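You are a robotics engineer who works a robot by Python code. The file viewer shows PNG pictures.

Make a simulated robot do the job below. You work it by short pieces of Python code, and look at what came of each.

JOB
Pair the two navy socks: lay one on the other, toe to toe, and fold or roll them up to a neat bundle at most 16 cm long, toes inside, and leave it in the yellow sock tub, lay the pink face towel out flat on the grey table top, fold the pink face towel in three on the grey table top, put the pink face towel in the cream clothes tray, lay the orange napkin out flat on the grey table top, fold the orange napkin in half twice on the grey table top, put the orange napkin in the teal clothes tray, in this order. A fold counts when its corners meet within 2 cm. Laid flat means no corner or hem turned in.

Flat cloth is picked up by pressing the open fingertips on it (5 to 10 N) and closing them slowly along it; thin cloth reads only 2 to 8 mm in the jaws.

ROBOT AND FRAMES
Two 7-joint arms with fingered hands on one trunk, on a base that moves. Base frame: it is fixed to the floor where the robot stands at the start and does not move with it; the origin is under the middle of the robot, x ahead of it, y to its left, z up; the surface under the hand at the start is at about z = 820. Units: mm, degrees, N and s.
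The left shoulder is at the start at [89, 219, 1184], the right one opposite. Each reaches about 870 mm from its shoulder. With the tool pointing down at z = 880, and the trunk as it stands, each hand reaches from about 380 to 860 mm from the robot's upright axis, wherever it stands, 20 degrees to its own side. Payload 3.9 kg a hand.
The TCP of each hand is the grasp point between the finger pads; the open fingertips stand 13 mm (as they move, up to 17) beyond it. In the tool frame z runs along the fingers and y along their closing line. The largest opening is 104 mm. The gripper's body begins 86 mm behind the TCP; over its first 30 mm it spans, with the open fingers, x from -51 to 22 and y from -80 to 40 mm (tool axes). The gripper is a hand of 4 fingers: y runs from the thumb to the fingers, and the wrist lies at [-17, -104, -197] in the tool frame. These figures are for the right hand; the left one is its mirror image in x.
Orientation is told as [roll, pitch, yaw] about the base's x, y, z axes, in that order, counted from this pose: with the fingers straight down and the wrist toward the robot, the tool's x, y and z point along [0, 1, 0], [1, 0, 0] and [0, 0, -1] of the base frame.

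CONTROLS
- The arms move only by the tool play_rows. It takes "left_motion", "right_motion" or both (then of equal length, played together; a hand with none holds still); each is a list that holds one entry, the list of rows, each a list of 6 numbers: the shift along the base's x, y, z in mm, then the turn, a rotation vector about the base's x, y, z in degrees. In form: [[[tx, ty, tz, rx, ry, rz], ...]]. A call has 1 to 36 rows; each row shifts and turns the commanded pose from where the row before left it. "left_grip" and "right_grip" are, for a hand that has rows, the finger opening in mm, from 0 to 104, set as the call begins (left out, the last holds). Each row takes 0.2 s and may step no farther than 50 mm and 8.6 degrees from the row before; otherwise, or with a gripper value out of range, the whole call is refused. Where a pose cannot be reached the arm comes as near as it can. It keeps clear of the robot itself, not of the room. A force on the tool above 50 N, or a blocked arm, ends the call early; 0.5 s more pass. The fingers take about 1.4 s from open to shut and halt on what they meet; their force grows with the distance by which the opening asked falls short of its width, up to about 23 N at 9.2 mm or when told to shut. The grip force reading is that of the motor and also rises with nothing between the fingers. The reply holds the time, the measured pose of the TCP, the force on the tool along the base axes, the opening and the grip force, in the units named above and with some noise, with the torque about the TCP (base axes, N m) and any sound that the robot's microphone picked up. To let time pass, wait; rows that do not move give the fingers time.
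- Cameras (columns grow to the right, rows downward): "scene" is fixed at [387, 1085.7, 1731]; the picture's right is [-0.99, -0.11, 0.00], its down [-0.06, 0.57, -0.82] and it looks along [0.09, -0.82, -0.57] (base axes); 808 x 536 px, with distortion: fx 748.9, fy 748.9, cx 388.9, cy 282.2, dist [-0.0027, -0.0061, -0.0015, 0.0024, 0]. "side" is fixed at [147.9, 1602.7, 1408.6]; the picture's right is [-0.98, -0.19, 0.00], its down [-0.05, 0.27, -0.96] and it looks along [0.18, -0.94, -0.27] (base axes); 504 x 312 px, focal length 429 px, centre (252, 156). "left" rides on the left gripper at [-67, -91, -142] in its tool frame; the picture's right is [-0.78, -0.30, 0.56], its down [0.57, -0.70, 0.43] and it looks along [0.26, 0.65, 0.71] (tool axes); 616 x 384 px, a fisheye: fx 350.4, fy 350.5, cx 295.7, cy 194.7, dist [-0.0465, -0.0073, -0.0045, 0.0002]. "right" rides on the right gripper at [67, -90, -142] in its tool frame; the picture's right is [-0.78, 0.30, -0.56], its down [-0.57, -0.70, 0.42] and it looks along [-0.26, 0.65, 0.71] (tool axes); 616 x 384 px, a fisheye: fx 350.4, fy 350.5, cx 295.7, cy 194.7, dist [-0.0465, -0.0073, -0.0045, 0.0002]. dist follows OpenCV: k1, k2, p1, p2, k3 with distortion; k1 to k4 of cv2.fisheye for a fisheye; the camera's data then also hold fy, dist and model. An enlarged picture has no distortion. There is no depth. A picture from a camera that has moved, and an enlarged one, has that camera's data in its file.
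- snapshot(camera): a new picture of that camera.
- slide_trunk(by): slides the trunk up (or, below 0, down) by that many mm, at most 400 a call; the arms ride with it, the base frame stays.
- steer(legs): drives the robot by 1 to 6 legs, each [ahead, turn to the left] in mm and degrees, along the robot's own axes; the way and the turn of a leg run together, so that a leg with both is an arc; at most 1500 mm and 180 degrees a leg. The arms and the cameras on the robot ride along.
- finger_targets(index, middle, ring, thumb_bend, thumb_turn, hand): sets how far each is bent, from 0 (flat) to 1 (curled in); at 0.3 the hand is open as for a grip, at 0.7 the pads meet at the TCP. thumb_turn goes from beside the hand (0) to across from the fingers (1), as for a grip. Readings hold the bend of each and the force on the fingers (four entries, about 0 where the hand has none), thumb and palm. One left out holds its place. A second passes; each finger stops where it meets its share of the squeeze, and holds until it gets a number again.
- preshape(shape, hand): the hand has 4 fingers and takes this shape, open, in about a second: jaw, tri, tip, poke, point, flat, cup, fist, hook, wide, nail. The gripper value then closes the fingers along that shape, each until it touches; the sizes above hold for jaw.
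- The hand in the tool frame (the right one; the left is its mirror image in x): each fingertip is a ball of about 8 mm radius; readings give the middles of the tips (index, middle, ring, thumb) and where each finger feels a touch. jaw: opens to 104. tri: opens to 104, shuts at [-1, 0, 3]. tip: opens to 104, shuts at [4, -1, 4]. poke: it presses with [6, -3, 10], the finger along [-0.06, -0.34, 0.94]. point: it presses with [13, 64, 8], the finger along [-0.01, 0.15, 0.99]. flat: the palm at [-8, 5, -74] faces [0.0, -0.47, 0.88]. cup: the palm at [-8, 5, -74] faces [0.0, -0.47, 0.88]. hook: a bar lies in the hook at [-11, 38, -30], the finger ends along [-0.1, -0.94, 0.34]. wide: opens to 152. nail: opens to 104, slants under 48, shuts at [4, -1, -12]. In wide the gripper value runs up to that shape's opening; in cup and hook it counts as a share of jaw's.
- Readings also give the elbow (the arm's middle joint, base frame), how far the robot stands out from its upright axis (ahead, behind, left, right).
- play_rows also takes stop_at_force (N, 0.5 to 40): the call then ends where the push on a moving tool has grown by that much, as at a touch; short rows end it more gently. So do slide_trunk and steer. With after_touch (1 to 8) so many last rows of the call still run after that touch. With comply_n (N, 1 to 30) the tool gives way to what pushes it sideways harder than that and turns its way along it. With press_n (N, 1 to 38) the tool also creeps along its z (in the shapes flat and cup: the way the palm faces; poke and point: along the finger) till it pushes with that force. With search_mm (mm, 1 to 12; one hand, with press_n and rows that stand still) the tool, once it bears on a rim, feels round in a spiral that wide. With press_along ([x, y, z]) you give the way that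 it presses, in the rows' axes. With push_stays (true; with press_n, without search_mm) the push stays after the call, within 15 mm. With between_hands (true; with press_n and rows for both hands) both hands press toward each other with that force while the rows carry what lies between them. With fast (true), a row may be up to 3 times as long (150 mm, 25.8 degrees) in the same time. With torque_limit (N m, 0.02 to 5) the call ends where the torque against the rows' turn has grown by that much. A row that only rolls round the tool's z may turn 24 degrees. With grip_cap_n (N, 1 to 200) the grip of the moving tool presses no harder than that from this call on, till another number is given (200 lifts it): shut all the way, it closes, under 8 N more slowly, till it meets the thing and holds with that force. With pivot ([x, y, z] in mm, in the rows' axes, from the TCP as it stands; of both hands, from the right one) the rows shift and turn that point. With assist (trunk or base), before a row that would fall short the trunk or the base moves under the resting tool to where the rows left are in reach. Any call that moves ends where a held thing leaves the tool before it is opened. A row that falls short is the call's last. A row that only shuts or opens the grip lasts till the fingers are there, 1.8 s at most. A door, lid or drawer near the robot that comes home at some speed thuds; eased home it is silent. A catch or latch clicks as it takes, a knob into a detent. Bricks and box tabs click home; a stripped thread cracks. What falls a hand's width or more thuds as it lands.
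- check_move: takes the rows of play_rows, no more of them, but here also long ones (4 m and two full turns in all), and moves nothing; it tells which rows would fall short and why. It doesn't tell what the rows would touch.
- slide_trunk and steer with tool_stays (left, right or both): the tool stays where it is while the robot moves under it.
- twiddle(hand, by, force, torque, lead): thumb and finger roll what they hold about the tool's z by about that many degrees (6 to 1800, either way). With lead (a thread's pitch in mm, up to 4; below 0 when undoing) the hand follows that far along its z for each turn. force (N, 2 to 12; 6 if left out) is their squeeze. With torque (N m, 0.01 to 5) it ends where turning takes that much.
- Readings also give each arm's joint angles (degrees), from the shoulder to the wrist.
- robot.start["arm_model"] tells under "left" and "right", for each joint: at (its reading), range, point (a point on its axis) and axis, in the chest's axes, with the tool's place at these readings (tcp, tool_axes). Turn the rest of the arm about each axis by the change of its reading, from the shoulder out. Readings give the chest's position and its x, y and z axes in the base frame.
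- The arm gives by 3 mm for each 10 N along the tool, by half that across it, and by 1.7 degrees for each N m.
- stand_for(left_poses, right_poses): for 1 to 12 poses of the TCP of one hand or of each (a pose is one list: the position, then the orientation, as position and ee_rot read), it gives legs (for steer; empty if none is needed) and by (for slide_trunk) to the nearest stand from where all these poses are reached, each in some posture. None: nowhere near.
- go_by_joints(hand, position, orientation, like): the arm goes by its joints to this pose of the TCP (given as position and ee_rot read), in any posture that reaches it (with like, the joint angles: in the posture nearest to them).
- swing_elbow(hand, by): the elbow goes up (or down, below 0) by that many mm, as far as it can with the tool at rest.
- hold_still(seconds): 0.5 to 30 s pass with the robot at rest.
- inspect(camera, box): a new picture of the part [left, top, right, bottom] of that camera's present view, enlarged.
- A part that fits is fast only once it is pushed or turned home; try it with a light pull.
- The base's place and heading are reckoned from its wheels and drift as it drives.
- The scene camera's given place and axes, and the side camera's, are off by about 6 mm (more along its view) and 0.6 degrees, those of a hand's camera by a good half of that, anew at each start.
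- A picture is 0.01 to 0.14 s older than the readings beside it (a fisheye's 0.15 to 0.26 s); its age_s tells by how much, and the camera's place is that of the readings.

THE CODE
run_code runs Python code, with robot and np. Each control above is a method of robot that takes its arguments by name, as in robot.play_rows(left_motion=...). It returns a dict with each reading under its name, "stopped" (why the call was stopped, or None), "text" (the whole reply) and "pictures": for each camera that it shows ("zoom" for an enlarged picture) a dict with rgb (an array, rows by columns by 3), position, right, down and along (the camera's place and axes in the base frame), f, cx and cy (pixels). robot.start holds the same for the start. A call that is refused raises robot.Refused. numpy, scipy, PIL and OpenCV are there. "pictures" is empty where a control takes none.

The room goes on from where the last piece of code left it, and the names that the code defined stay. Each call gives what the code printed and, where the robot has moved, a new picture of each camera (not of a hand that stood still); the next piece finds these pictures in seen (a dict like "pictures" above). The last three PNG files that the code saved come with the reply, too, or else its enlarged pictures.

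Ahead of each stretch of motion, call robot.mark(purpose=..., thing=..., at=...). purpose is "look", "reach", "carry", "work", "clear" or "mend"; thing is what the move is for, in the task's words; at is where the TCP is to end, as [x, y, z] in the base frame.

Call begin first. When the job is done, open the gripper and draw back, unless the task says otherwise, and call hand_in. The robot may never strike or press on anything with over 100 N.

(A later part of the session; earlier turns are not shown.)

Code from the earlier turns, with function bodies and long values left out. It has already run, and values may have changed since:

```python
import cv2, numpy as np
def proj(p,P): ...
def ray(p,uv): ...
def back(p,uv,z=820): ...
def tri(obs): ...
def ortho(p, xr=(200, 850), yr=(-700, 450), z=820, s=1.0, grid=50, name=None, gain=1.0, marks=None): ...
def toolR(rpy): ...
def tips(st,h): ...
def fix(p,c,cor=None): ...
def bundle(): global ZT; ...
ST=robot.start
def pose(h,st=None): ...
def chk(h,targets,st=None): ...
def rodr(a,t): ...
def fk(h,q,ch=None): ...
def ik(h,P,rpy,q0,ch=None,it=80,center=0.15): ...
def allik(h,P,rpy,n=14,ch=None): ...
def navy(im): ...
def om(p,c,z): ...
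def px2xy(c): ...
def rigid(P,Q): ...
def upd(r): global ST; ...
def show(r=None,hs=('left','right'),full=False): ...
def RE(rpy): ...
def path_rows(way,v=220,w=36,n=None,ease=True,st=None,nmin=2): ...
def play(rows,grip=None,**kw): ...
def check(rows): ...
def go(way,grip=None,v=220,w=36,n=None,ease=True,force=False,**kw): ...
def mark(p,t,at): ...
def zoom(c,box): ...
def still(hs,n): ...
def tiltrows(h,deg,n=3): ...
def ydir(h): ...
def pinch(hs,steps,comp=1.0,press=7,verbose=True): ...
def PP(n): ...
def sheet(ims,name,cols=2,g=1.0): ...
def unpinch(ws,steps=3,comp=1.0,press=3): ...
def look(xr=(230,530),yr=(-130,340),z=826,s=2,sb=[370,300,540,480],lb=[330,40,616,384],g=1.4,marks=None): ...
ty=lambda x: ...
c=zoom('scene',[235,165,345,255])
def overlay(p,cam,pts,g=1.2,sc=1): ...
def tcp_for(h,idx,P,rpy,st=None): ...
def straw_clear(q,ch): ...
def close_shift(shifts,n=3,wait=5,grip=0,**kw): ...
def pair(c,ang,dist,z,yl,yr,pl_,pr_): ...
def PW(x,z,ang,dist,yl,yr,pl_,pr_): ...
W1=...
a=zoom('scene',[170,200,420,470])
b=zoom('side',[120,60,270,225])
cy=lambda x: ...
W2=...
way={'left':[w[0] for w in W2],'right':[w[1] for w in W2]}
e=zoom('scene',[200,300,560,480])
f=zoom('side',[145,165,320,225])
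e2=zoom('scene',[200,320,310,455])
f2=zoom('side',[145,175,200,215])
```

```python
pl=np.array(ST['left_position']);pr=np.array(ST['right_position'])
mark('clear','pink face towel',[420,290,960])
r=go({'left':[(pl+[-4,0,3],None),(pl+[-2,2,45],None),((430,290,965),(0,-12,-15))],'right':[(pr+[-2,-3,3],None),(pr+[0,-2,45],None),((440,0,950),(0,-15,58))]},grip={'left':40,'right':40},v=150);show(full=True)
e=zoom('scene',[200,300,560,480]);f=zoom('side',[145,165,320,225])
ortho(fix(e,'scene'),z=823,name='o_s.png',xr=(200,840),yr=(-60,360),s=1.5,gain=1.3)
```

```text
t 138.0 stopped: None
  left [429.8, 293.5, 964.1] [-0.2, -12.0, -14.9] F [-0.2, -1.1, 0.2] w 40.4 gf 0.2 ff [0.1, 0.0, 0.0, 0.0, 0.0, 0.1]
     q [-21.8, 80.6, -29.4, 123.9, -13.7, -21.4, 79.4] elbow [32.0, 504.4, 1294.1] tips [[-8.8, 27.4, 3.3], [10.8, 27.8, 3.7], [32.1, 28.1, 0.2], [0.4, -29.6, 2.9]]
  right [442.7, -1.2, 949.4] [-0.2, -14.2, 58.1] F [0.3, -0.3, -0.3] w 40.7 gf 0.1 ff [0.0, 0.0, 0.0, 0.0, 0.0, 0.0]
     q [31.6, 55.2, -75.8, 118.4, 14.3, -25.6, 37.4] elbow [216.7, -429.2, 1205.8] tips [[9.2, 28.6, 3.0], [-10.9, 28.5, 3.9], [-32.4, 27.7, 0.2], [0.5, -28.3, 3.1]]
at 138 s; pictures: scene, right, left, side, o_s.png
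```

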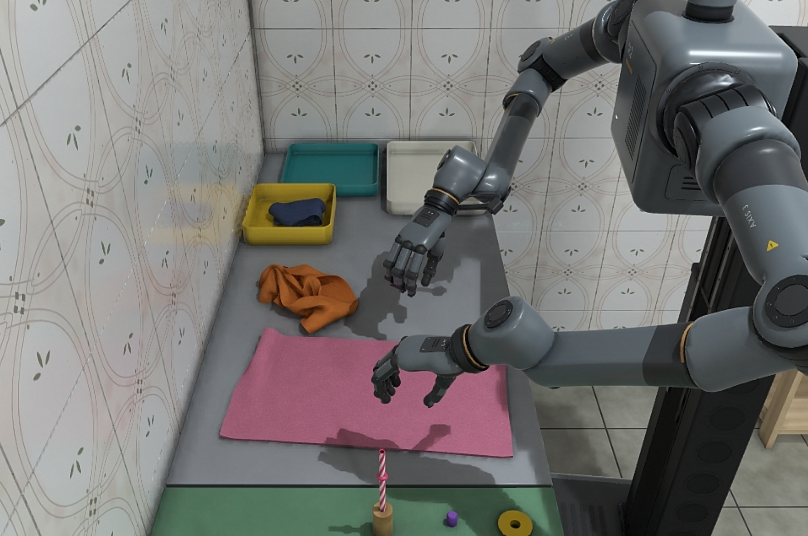

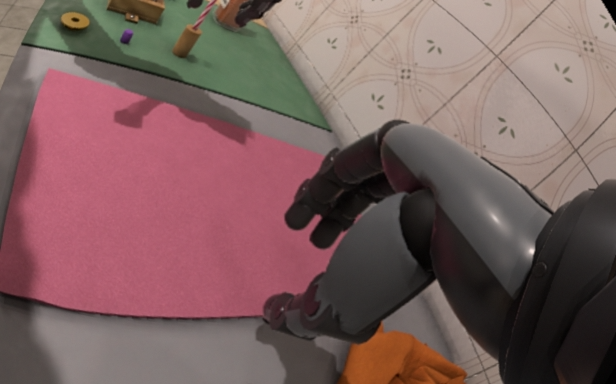

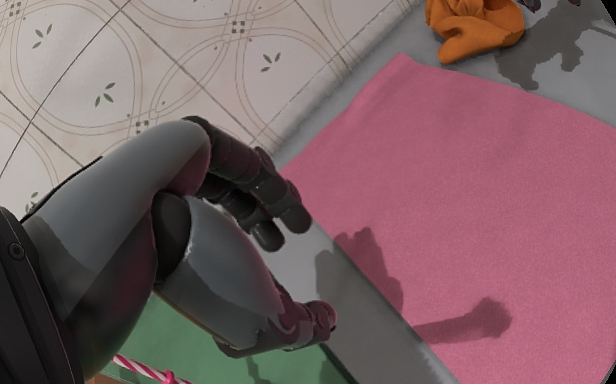

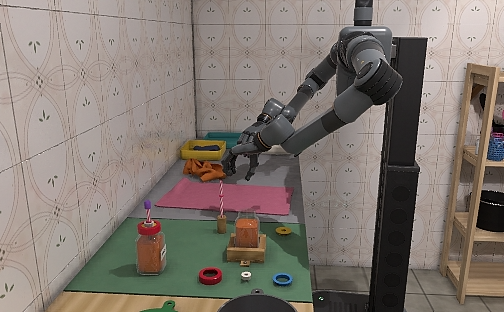

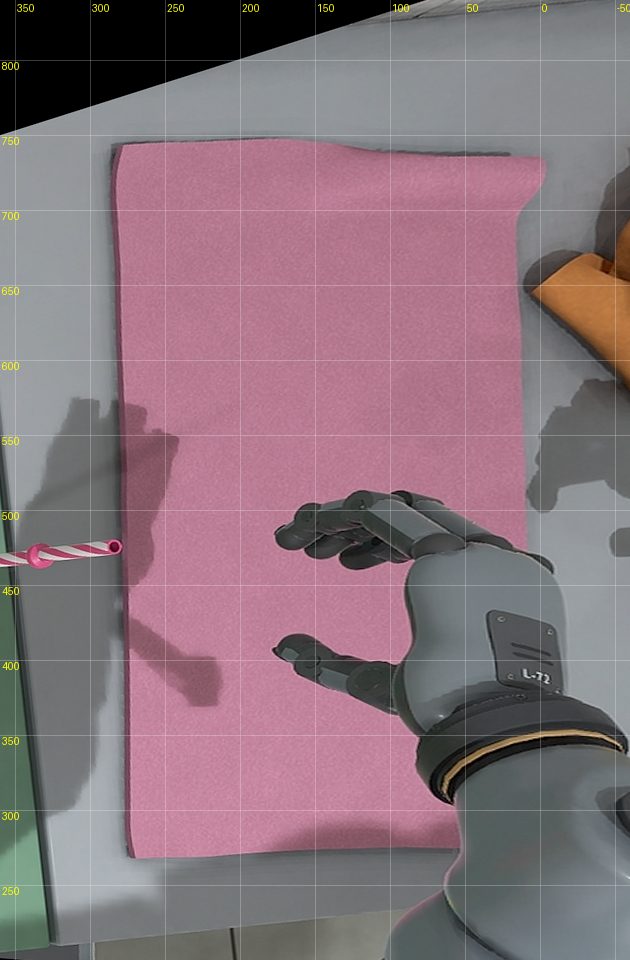

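```python
mark('mend','pink face towel',[706,30,875])
r=upd(robot.slide_trunk(by=-190,tool_stays='both'));print(r['chest position'])
way={'right':[((620,10,925),(0,-15,60)),((690,22,890),(0,-15,60))],'left':[((560,280,960),(0,-12,-15)),((640,275,950),(0,-12,-15))]}
r=go(way,v=220);show(full=True);print(straw_clear(ST['left_joint angles'],np.array(ST['chest position'])))
a=zoom('right',[170,130,420,370]);b=zoom('left',[330,60,616,330]);c=zoom('scene',[215,290,325,380])
sheet([a['rgb'],b['rgb'],c['rgb']],'a.png',g=1.3)
```

```text
[-0.3, 0.6, 1214.0]
Traceback (most recent call last):
  File "code68", line 5, in <module>
    r=go(way,v=220);show(full=True);print(straw_clear(ST['left_joint angles'],np.array(ST['chest position'])))
  File "code12", line 60, in go
    if not ok and not force: raise RuntimeError(t)
                             ^^^^^^^^^^^^^^^^^^^^^
RuntimeError: left hand would fall short: row 7, 8 (row 7: joint 1 at its end (1 is at the shoulder); short by 22.0 mm and 0.0 degrees; another posture of the arm reaches the last pose; with assist the robot looks for a place from which the rows are in reach)
left fingertips at the last pose, as now bent (base frame): [[664.0, 259.0, 951.0], [670.0, 278.0, 951.0], [674.0, 298.0, 955.0], [613.0, 282.0, 940.0]]
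right fingertips at the last pose, as now bent (base frame): [[696.0, 51.0, 893.0], [713.0, 41.0, 893.0], [731.0, 30.0, 897.0], [676.0, -1.0, 879.0]]
at 141 s; pictures: scene, side
```

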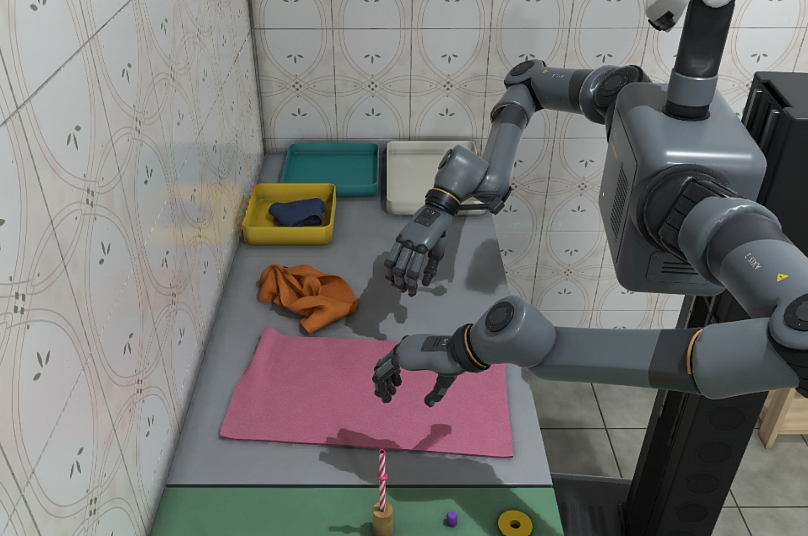

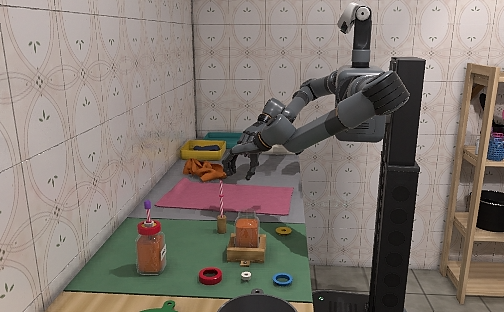

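```python
print(ST['text'])
```

```text
clock: 140.7
left_position: [429.9, 293.0, 964.3]
left_ee_rot: [-0.1, -12.0, -14.9]
left_contact_force: [0.0, -0.9, -0.7]
left_torque: [0.03, -0.02, 0.0]
left_width: 40.4
left_gripper_force: 0.1
left_shape: jaw
left_bend: [0.55, 0.54, 0.55, 0.53, 1.0]
left_finger forces: [0.0, 0.0, 0.1, 0.1, 0.1, 0.1]
left_fingertips: [[-8.8, 27.4, 3.3], [10.8, 27.8, 3.7], [32.1, 28.1, 0.2], [0.4, -29.6, 2.9]]
left_joint angles: [-65.6, 94.1, 29.2, 141.3, 15.7, -24.0, 69.7]
left_elbow: [15.1, 504.7, 1268.2]
left hand out of reach, approached as far as the arm can: row 1
right_position: [442.6, -1.2, 949.7]
right_ee_rot: [-0.3, -14.3, 58.1]
right_contact_force: [-0.3, 0.0, 1.0]
right_torque: [0.01, -0.03, -0.02]
right_width: 40.7
right_gripper_force: 0.0
right_shape: jaw
right_bend: [0.54, 0.54, 0.54, 0.55, 1.0]
right_finger forces: [0.0, 0.0, 0.0, 0.0, 0.1, 0.1]
right_fingertips: [[9.2, 28.6, 3.0], [-10.9, 28.5, 3.9], [-32.4, 27.7, 0.2], [0.5, -28.3, 3.1]]
right_joint angles: [46.9, 67.8, -72.2, 137.2, 31.9, -35.3, 40.0]
right_elbow: [242.4, -457.6, 1154.4]
trunk travel left (down, up): [-665.0, 275.0]
robot x, y, heading: [-0.4, -0.2, -0.1]
stands out: [506.0, 235.0, 573.0, 523.0]
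chest position: [-0.3, 0.6, 1214.0]
chest axes: [[1.0, 0.0, -0.0001], [0.0, 1.0, -0.0001], [0.0001, 0.0001, 1.0]]
at 141 s; pictures: none, as the robot has not moved
```

```python
ch=np.array(ST['chest position']);q0=np.array(ST['left_joint angles'])
q1,e,mg,Ps=ik('left',(650,275,940),(0,-12,-15),[10,65,-25,105,25,-45,55],ch,center=0.05);print(q1,e,Ps[3])
for s in np.linspace(0,1,9):
    q=q0+(q1-q0)*s;p,R,Ps,_=fk('left',q,ch);print(round(s,2),p,Ps[3],round(straw_clear(q,ch)))
print(check(path_rows({'left':[((520,285,950),(0,-12,-15)),((650,275,940),(0,-12,-15))]},v=120)))
print(check(path_rows({'left':[((520,270,920),(0,-12,-30)),((650,275,920),(0,-12,-15))]},v=120)))
```

```text
[ 27.4  65.7 -37.3 106.2  43.4 -43.1  33.9] 1.7312617200274872e-13 [ 194.4  469.1 1113.1]
0.0 [429.3 292.9 963.6] [  14.7  505.7 1266.9] 190
0.12 [457.2 334.4 965.9] [  10.4  508.1 1242.6] 164
0.25 [482.1 364.9 964.4] [  14.   509.9 1215.1] 141
0.38 [506.6 382.2 958.8] [  26.   510.2 1186.8] 119
0.5 [532.7 385.3 950.5] [  46.8  508.4 1160.1] 99
0.62 [561.1 374.2 942. ] [  75.7  503.9 1137.3] 87
0.75 [591.2 350.2 936. ] [ 111.2  496.1 1120.8] 95
0.88 [621.5 315.9 934.9] [ 151.6  484.6 1112.3] 125
1.0 [650. 275. 940.] [ 194.4  469.1 1113.1] 136
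(True, 'every row is in reach\nleft fingertips at the last pose, as now bent (base frame): [[674.0, 259.0, 941.0], [680.0, 278.0, 941.0], [685.0, 298.0, 945.0], [623.0, 282.0, 930.0]]')
(True, 'every row is in reach\nleft fingertips at the last pose, as now bent (base frame): [[674.0, 259.0, 921.0], [680.0, 278.0, 921.0], [684.0, 298.0, 925.0], [623.0, 282.0, 910.0]]')
at 141 s; pictures: scene, side
```

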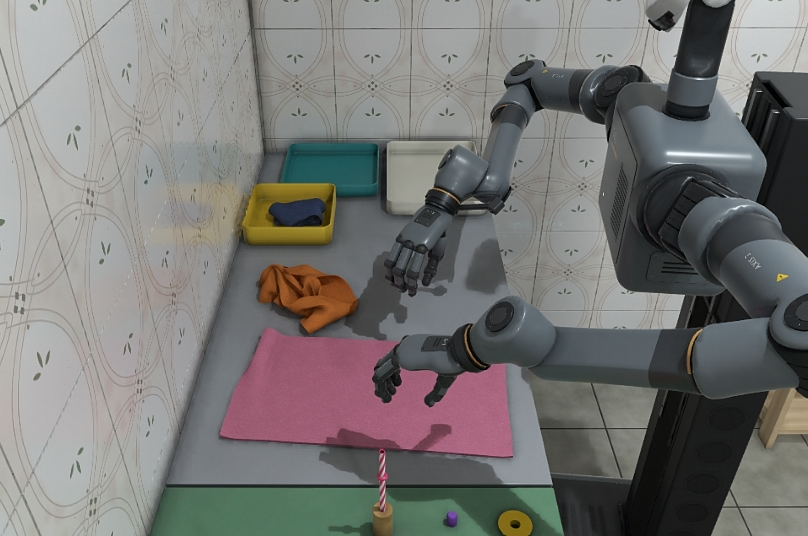

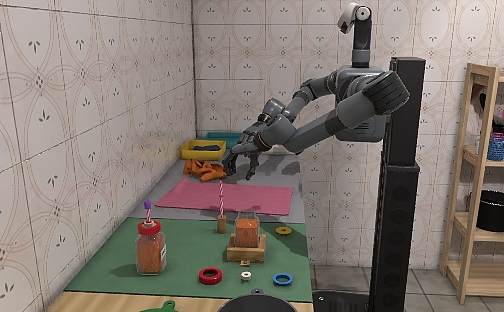

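```python
way={'right':[((550,6,930),(0,-15,59)),((690,22,890),(0,-15,60))],'left':[((520,275,930),(0,-12,-24)),((660,270,925),(0,-12,-15))]}
r=go(way,v=130);show(full=True);print(straw_clear(ST['left_joint angles'],np.array(ST['chest position'])))
a=zoom('right',[170,130,420,370]);b=zoom('left',[330,60,616,330]);c=zoom('scene',[215,290,325,380])
sheet([a['rgb'],b['rgb'],c['rgb']],'a.png',g=1.3)
```

```text
t 144.1 stopped: None
  left [659.6, 270.9, 924.5] [0.0, -12.1, -15.0] F [0.1, -0.4, 0.9] w 40.4 gf 0.1 ff [0.1, 0.0, 0.0, 0.0, 0.0, 0.0]
     q [37.4, 70.7, -53.0, 103.6, 41.4, -35.2, 43.5] elbow [213.4, 469.4, 1145.1] tips [[-8.8, 27.4, 3.3], [10.8, 27.8, 3.7], [32.1, 28.1, 0.2], [0.4, -29.6, 2.9]]
  right [688.8, 22.9, 887.5] [0.2, -15.0, 59.8] F [0.1, 0.7, -0.9] w 40.7 gf 0.0 ff [0.1, 0.0, 0.0, 0.0, 0.0, 0.1]
     q [70.3, 37.4, -79.2, 74.5, 99.0, -24.2, -20.8] elbow [357.2, -315.1, 1163.7] tips [[9.2, 28.6, 3.0], [-10.9, 28.5, 3.9], [-32.4, 27.7, 0.2], [0.5, -28.3, 3.1]]
134.17641755532557
at 144 s; pictures: scene, right, left, side, a.png
```

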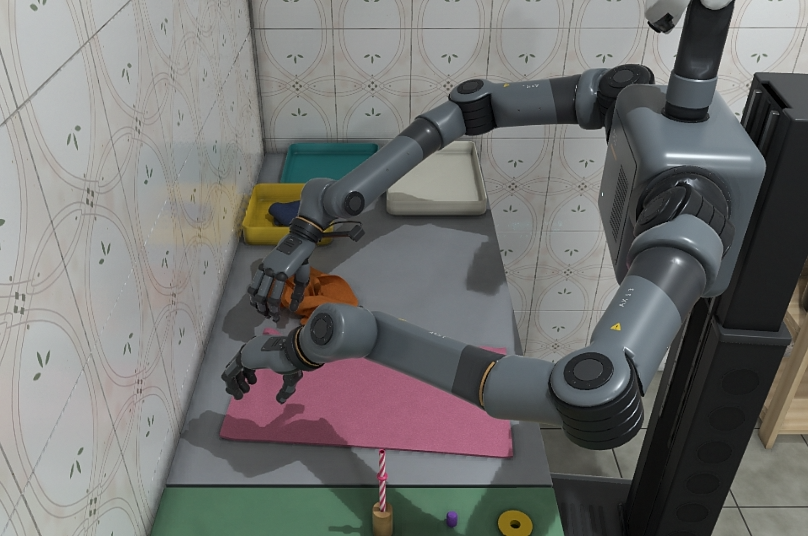

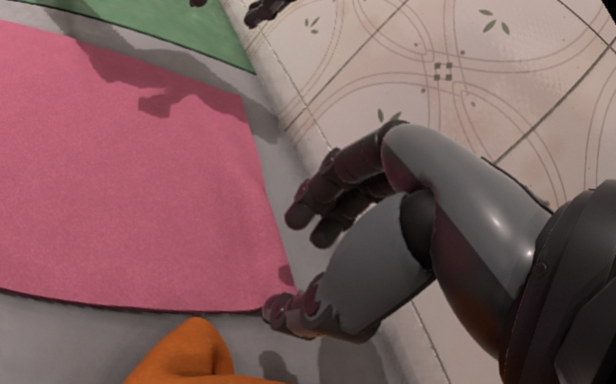

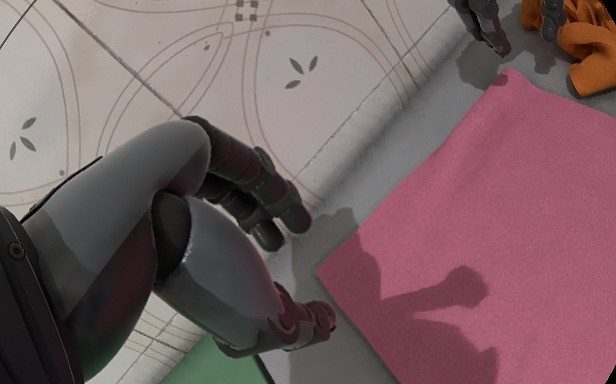

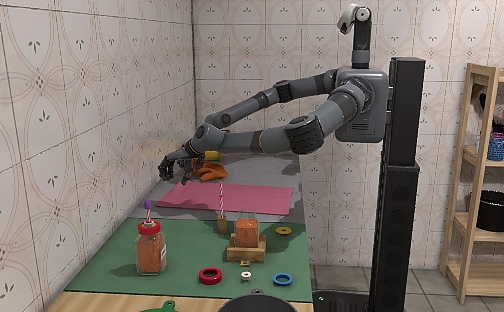

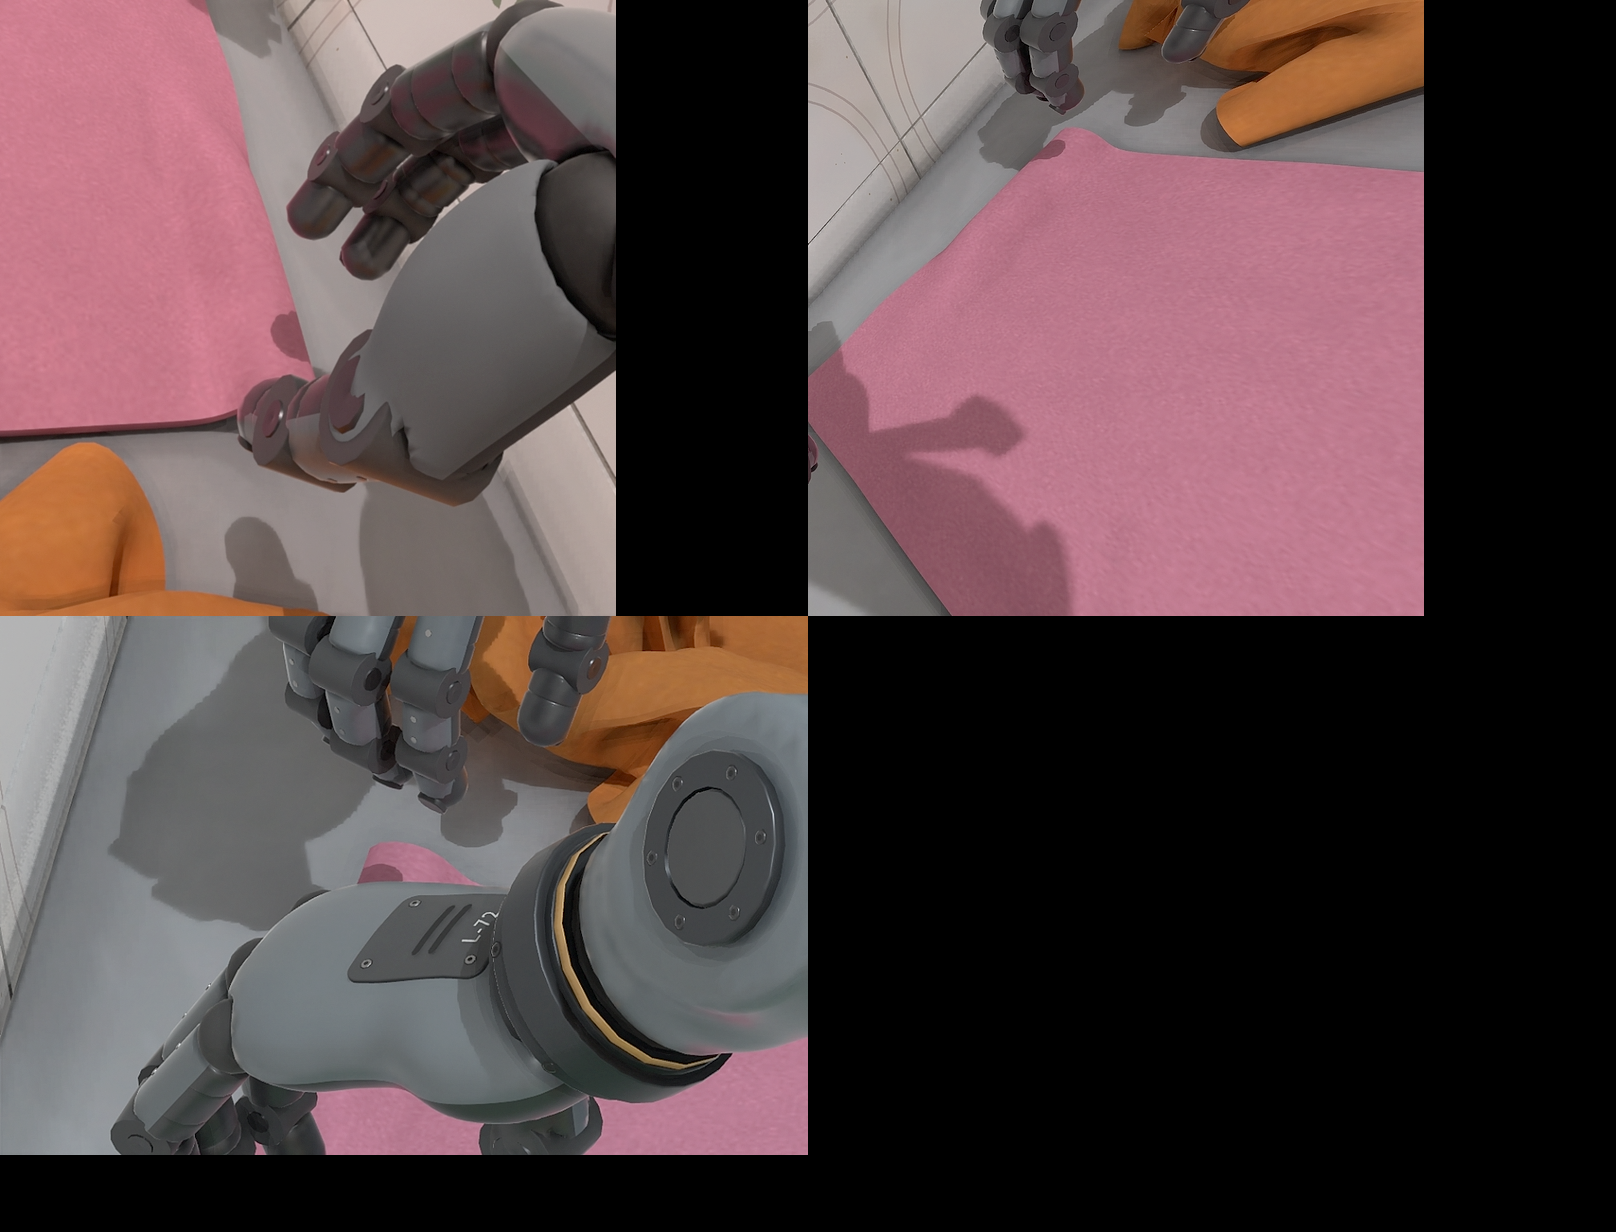

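```python
rp=(0,-27,66)
P=tcp_for('right',3,(719,1,830.5),rp)
mark('mend','pink face towel',P)
r=go({'right':[(P+[-3,0,18],rp),(P,rp)]},v=70);show(hs=('right',),full=True);print(tips(ST,'right'))
a=zoom('right',[200,200,400,384]);b=zoom('left',[450,20,580,140])
sheet([a['rgb'],b['rgb']],'a.png',g=1.3)
```

```text
t 145.8 stopped: None
  right [729.5, 22.8, 847.3] [-0.2, -27.1, 66.4] F [-1.1, 0.8, 0.6] w 40.7 gf 0.1 ff [0.1, 0.0, 0.0, 0.0, 0.1, 0.1]
     q [61.5, 16.9, -46.6, 35.4, 117.4, -43.4, -75.8] elbow [353.4, -232.6, 1102.4] tips [[9.2, 28.6, 3.0], [-10.9, 28.5, 3.9], [-32.4, 27.7, 0.2], [0.5, -28.3, 3.1]]
[[731.8  51.1 857.6]
 [750.4  43.3 856.8]
 [769.1  32.5 859.8]
 [719.5   1.2 831.6]]
at 146 s; pictures: scene, right, side, a.png
```

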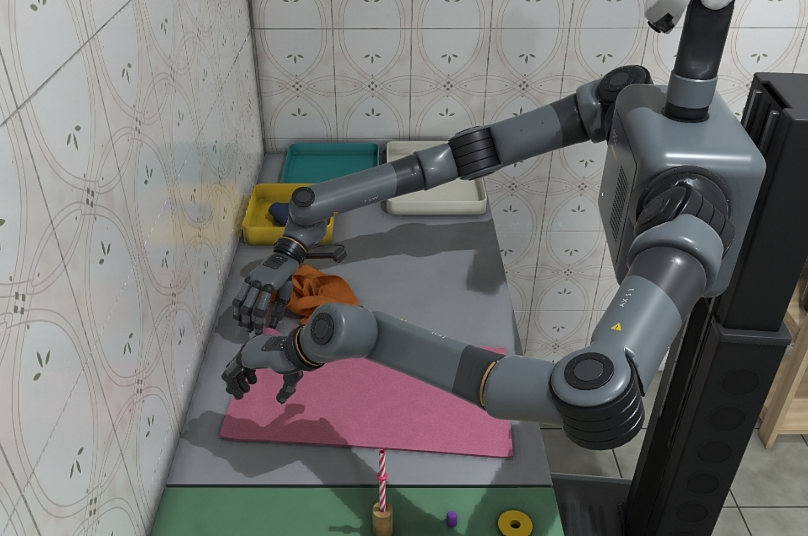

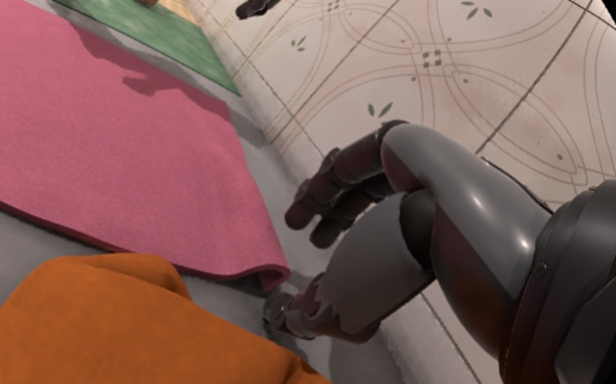

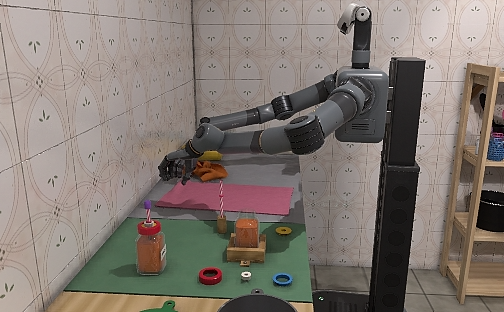

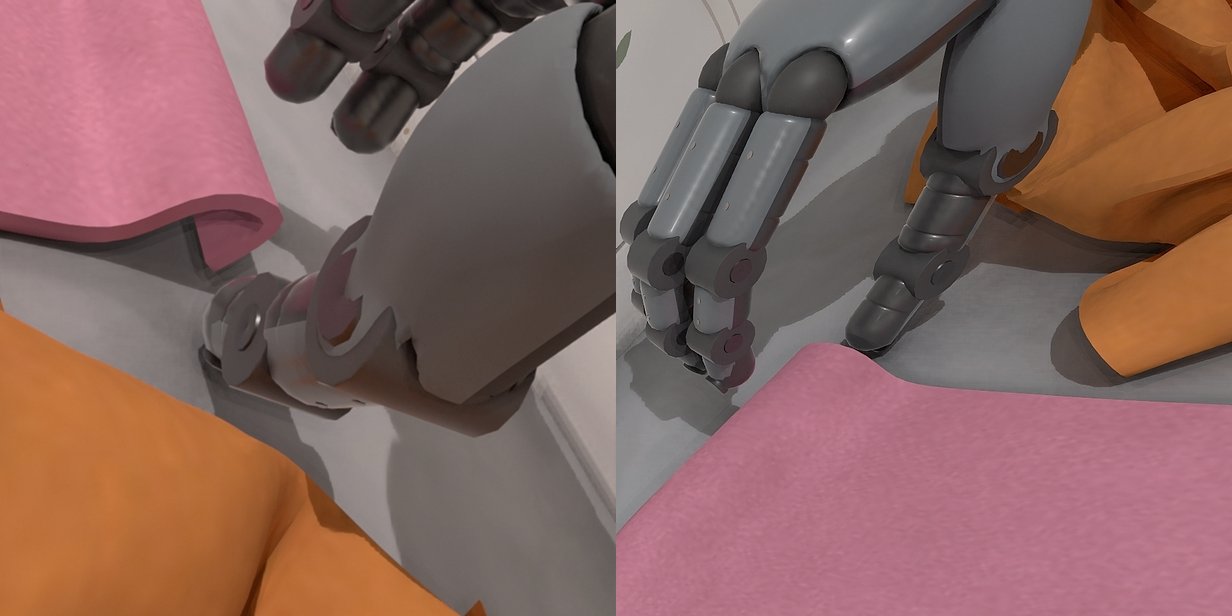

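```python
A=fix(a,'right')
p0=back(A,(60,240),820.5);p1=back(A,(213,271),820.5);print('edge on table',p0,'tip',p1)
def onplane(p,uv,y): d=ray(p,uv);return p['position']+d*(y-p['position'][1])/d[1]
for uv in[(105,242),(140,235),(170,221),(200,210),(230,209),(255,213),(265,225),(240,247),(213,270),(283,212),(230,195)]: print(uv,onplane(A,uv,p1[1]-1))
print(proj(A,tips(ST,'right')[3]))
```

```text
edge on table [691.   23.7 820.5] tip [728.6  25.  820.5]
(105, 242) [699.8  24.  822.4]
(140, 235) [705.2  24.  826.4]
(170, 221) [708.5  24.  831.9]
(200, 210) [712.4  24.  836.7]
(230, 209) [718.2  24.  839.1]
(255, 213) [724.2  24.  839.9]
(265, 225) [728.8  24.  837.6]
(240, 247) [728.2  24.  830. ]
(213, 270) [727.2  24.  821.8]
(283, 212) [729.9  24.  842.3]
(230, 195) [715.5  24.  842.5]
[242.2 332.5]
at 146 s; pictures: none, as the robot has not moved
```

```python
w=[(tcp_for('right',3,(717,16,830.5),(0,-29,64)),(0,-29,64)),(tcp_for('right',3,(719,31,831),(0,-31,62)),(0,-31,62)),(tcp_for('right',3,(732,33,836),(0,-33,54)),(0,-33,54)),(tcp_for('right',3,(750,32,839),(0,-34,46)),(0,-34,46))]
mark('mend','pink face towel',w[-1][0])
r=go({'right':w},v=45);show(hs=('right',),full=True);print(tips(ST,'right'))
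a=zoom('right',[170,170,400,384]);b=zoom('left',[430,20,580,160])
sheet([a['rgb'],b['rgb']],'a.png',g=1.3)
```

```text
t 148.2 stopped: None
  right [765.5, 46.6, 857.7] [0.3, -34.0, 45.8] F [0.2, -1.2, -0.3] w 41.4 gf 0.0 ff [0.1, 0.0, 0.0, 0.0, 0.1, 0.0]
     q [60.2, 20.0, -61.3, 48.7, 115.7, -10.9, -53.6] elbow [347.1, -245.5, 1097.1] tips [[9.2, 28.6, 3.0], [-10.9, 28.5, 3.9], [-32.4, 27.7, 0.2], [0.5, -28.3, 3.1]]
[[776.6  71.2 871.2]
 [791.3  57.5 870.4]
 [804.9  40.6 872.9]
 [750.   31.4 839.3]]
at 148 s; pictures: scene, right, side, a.png
```

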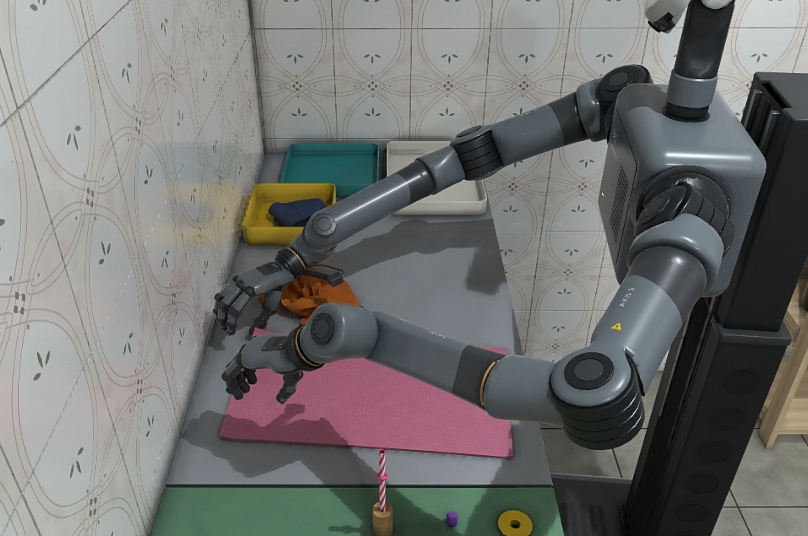

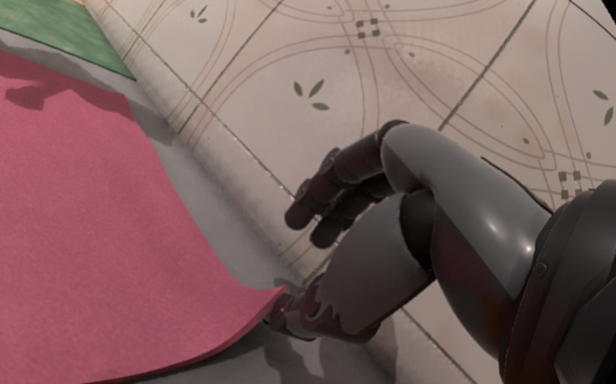

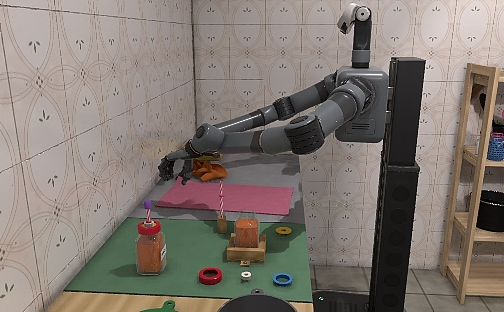

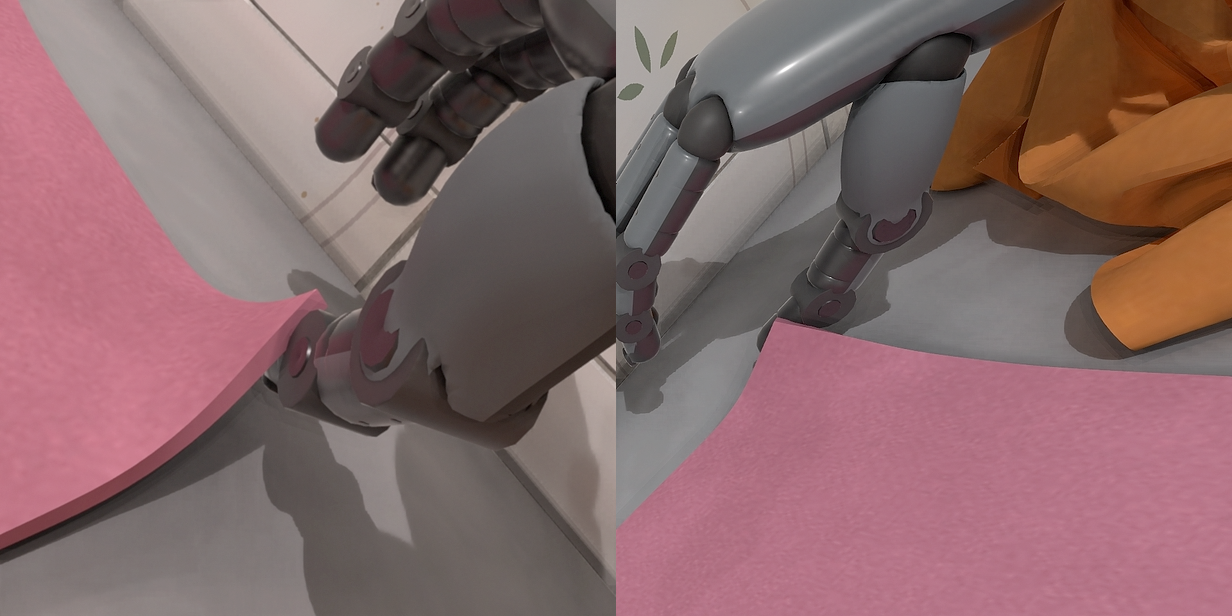

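```python
p=np.array(ST['right_position'])
mark('clear','pink face towel',[700,40,900])
w=[(p+[0,-20,-3],(0,-32,44)),(p+[-8,-36,12],(0,-28,38)),((725,20,905),(0,-14,18)),((700,42,900),(0,-5,8))]
r=go({'right':w},grip={'right':32},v=110);show(hs=('right',),full=True)
e=zoom('scene',[200,300,560,480]);b=zoom('left',[290,30,616,384]);a=zoom('right',[0,0,330,384])
ortho(fix(b,'left'),z=824,name='o_l.png',xr=(200,840),yr=(-60,360),s=1.5,gain=1.3);ortho(fix(a,'right'),z=824,name='o_r.png',xr=(200,840),yr=(-60,360),s=1.5,gain=1.3)
sheet([a['rgb'],b['rgb']],'a.png',g=1.3)
```

```text
t 151.4 stopped: None
  right [701.4, 41.2, 901.2] [-0.5, -5.1, 7.9] F [-0.6, 0.0, 0.6] w 32.4 gf 0.0 ff [0.1, 0.0, 0.0, 0.0, 0.0, 0.1]
     q [51.5, 11.5, -49.2, 70.2, 14.5, -66.3, 51.0] elbow [320.9, -220.9, 1046.9] tips [[8.6, 24.0, 4.7], [-10.8, 23.6, 3.9], [-32.1, 24.9, -0.2], [0.0, -25.1, 2.7]]
at 151 s; pictures: scene, right, side, o_l.png, o_r.png, a.png
```

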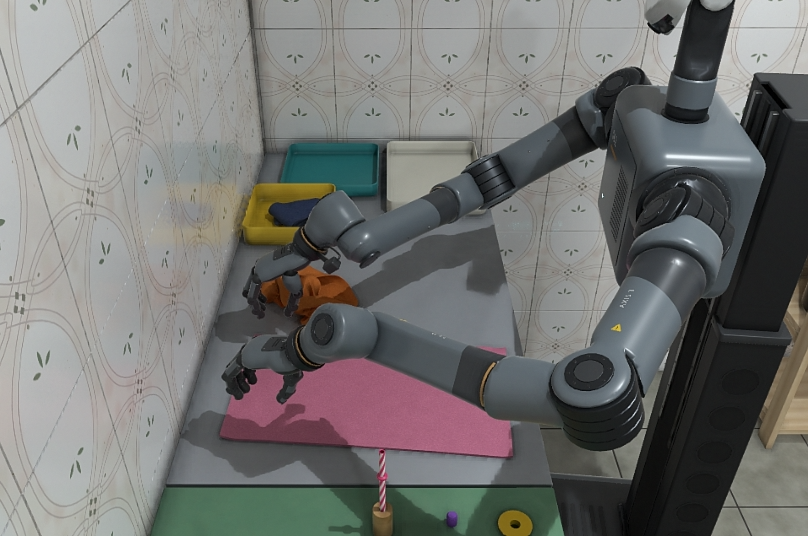

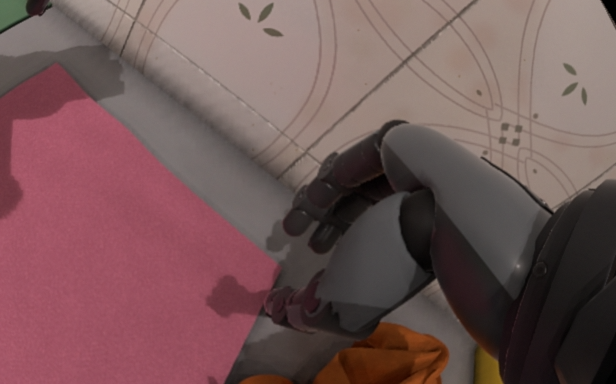

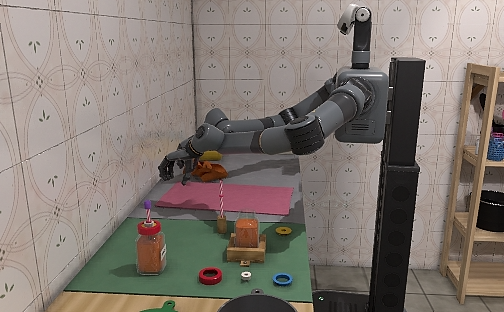

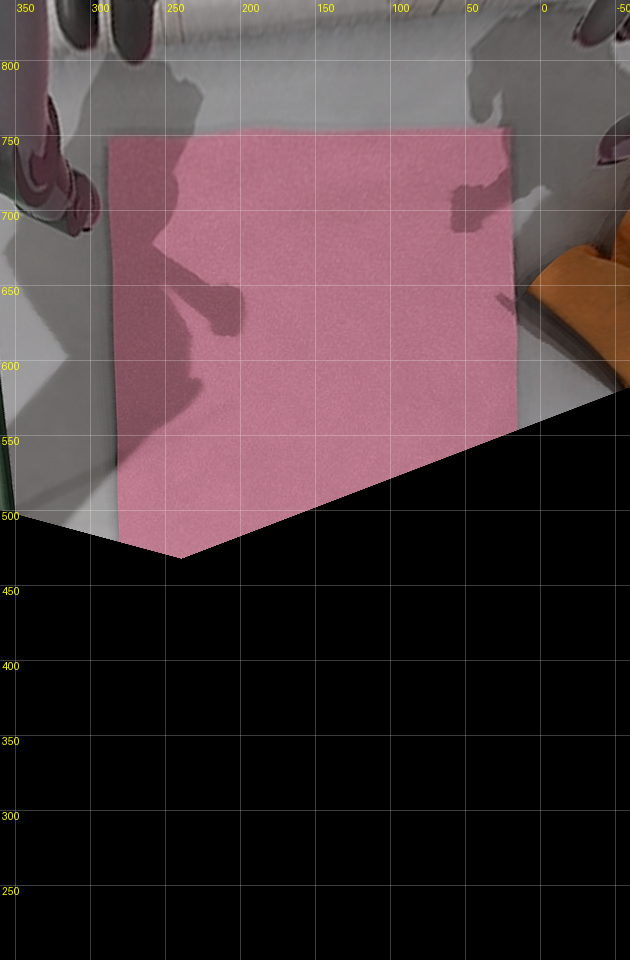

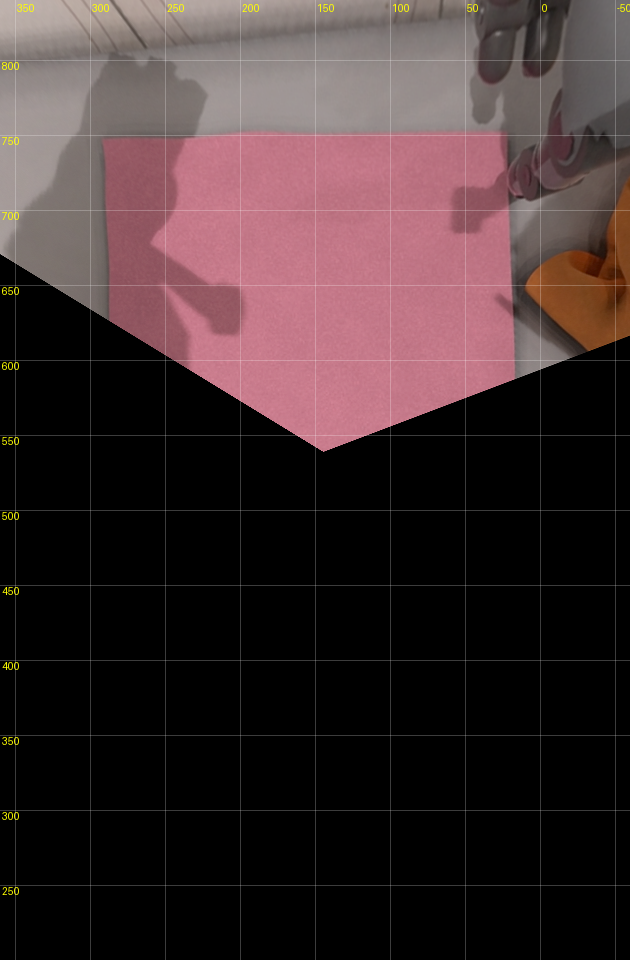

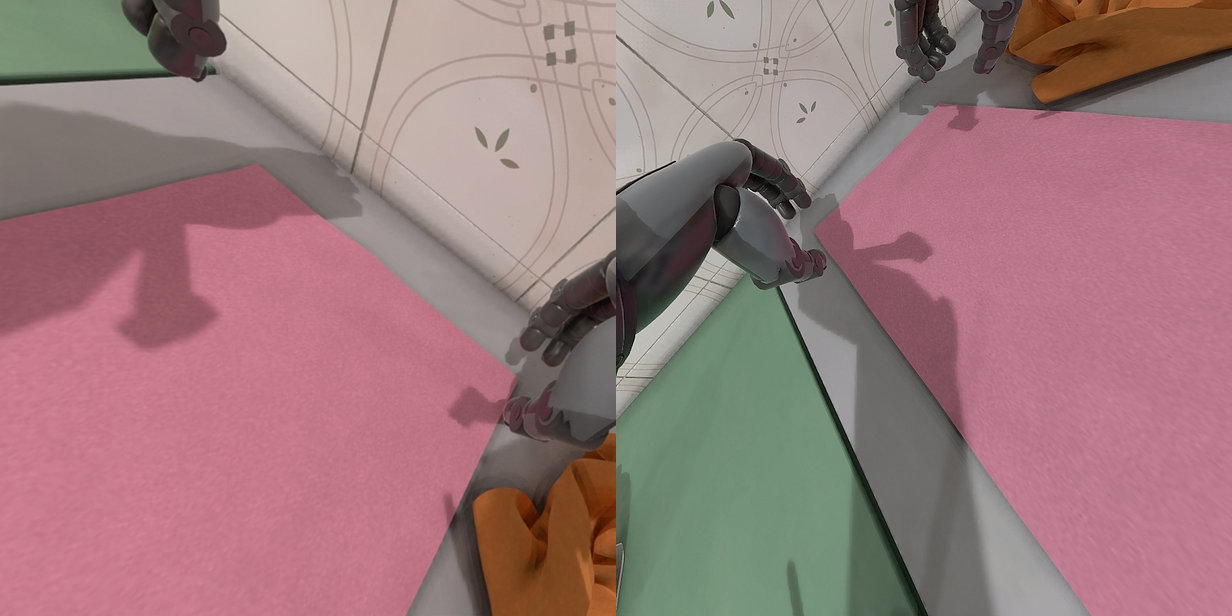

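```python
e=zoom('scene',[200,300,540,480]);f=zoom('side',[148,170,303,225])
sheet([e['rgb'],cv2.resize(f['rgb'],(808,500),interpolation=cv2.INTER_CUBIC)],'a.png',g=1.1)
print(back(fix(e,'scene'),(0,0),824))
way={'right':[((727,50,870),(0,0,8)),((727,50,833),(0,0,8))],'left':[((722,260,870),(0,0,-4)),((722,260,833),(0,0,-4))]}
print(check(path_rows(way,v=120)))
way={'right':[((727,50,870),(0,0,8)),((727,50,833),(0,0,8)),((690,49,900),(0,-5,10)),((600,46,970),(0,-12,12)),((520,44,905),(0,-20,14)),((490,43,845),(0,-25,14))],
'left':[((722,260,870),(0,0,-4)),((722,260,833),(0,0,-4)),((685,259,900),(0,-5,-8)),((595,256,970),(0,-12,-12)),((515,254,905),(0,-20,-14)),((485,253,845),(0,-25,-14))]}
print(check(path_rows(way,v=150)))
```

```text
[ 912.2 -153.5  824. ]
(True, 'every row is in reach\nleft fingertips at the last pose, as now bent (base frame): [[749.0, 248.0, 829.0], [751.0, 268.0, 829.0], [753.0, 289.0, 833.0], [694.0, 261.0, 830.0]]\nright fingertips at the last pose, as now bent (base frame): [[748.0, 63.0, 828.0], [751.0, 43.0, 828.0], [754.0, 22.0, 832.0], [701.0, 47.0, 829.0]]')
(True, 'every row is in reach\nleft fingertips at the last pose, as now bent (base frame): [[509.0, 237.0, 853.0], [514.0, 256.0, 853.0], [518.0, 277.0, 857.0], [461.0, 258.0, 830.0]]\nright fingertips at the last pose, as now bent (base frame): [[509.0, 58.0, 850.0], [514.0, 38.0, 850.0], [518.0, 18.0, 854.0], [468.0, 38.0, 831.0]]')
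at 151 s; pictures: scene, side, a.png
```

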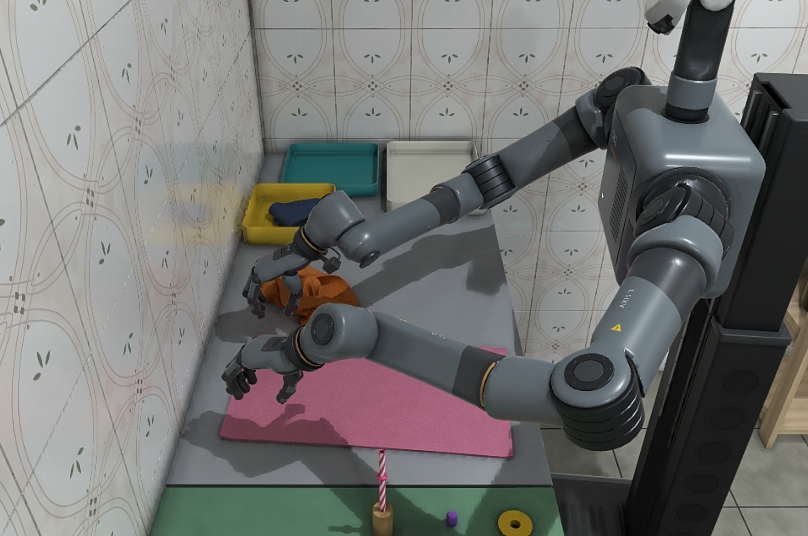

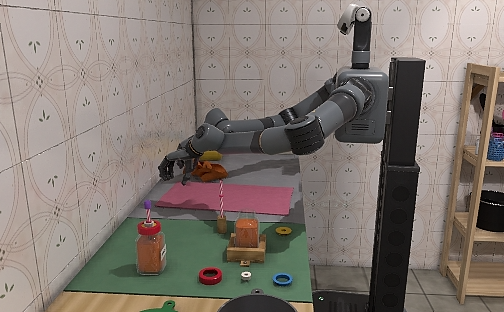

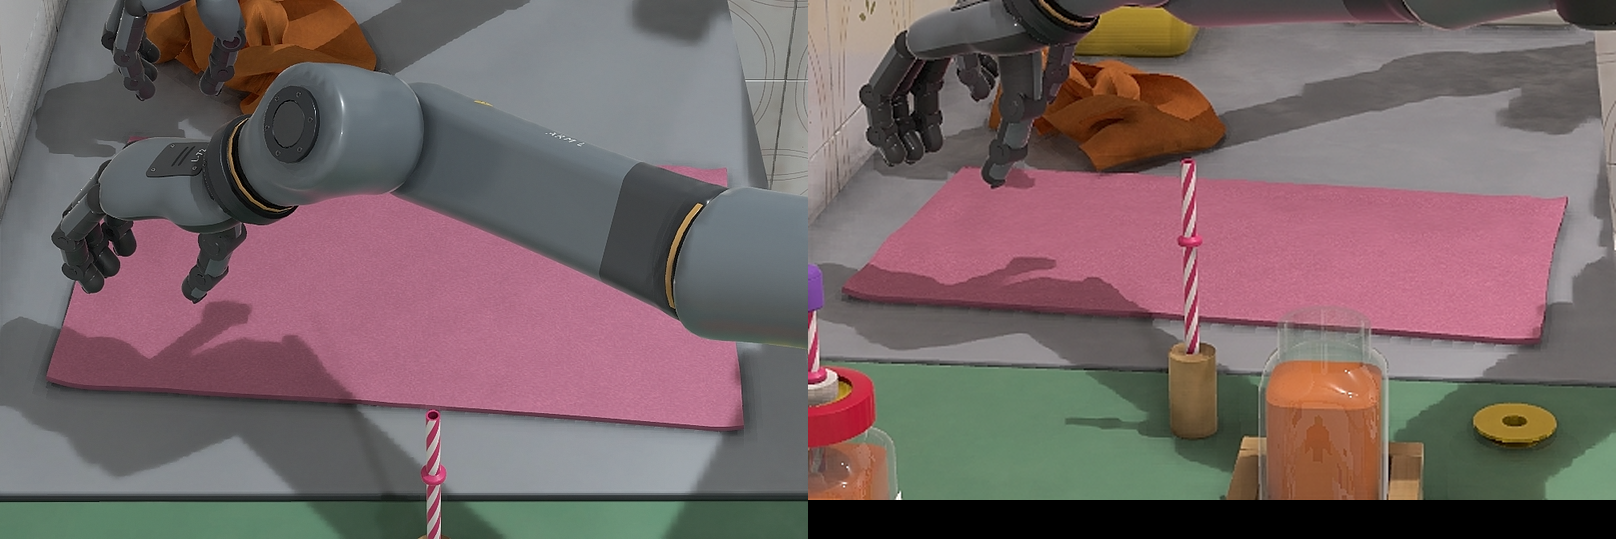

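```python
mark('reach','pink face towel',[720,261,834])
way={'right':[((720,49,868),(0,0,6)),((724,51,841),(0,0,5))],'left':[((712,262,875),(0,-2,-5)),((720,260,841),(0,0,-2))]}
r=go(way,grip={'left':32},v=70)
r=play(still(('left','right'),5),press_n=5);show(full=True)
for h in('left','right'): print(tips(ST,h),r.get(h+'_touch'))
a=zoom('right',[190,160,380,350]);b=zoom('left',[220,160,410,350])
sheet([b['rgb'],a['rgb']],'a.png',g=1.2)
```

```text
t 155.2 stopped: None
  left [721.6, 258.0, 836.2] [0.1, 0.0, -1.9] F [-0.2, 0.2, 4.9] w 30.7 gf 0.1 ff [0.1, 0.0, 0.0, 0.1, 0.0, 0.1]
     q [48.4, 47.8, -60.0, 73.7, 44.0, -45.7, 44.0] elbow [289.7, 388.1, 1100.7] tips [[-9.5, 22.7, 4.6], [11.1, 22.8, 3.8], [31.8, 23.5, 0.0], [-0.1, -25.0, 2.7]]
  right [721.9, 51.8, 835.2] [0.1, -0.1, 5.5] F [0.0, -0.3, 4.2] w 32.8 gf 0.0 ff [0.1, 0.0, 0.0, 0.0, 0.1, 0.1]
     q [58.9, 3.0, -54.7, 44.7, 21.7, -55.1, 52.4] elbow [332.0, -169.2, 1073.8] tips [[8.6, 24.0, 4.7], [-10.8, 23.6, 3.9], [-32.1, 24.9, -0.2], [0.0, -25.1, 2.7]]
[[744.  247.8 831.6]
 [744.8 268.3 832.4]
 [746.1 289.  836.3]
 [696.6 258.7 833.5]] None
[[745.   62.7 830.6]
 [746.4  43.3 831.3]
 [749.8  22.2 835.4]
 [696.9  49.4 832.5]] None
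at 155 s; pictures: scene, right, left, side, a.png
```

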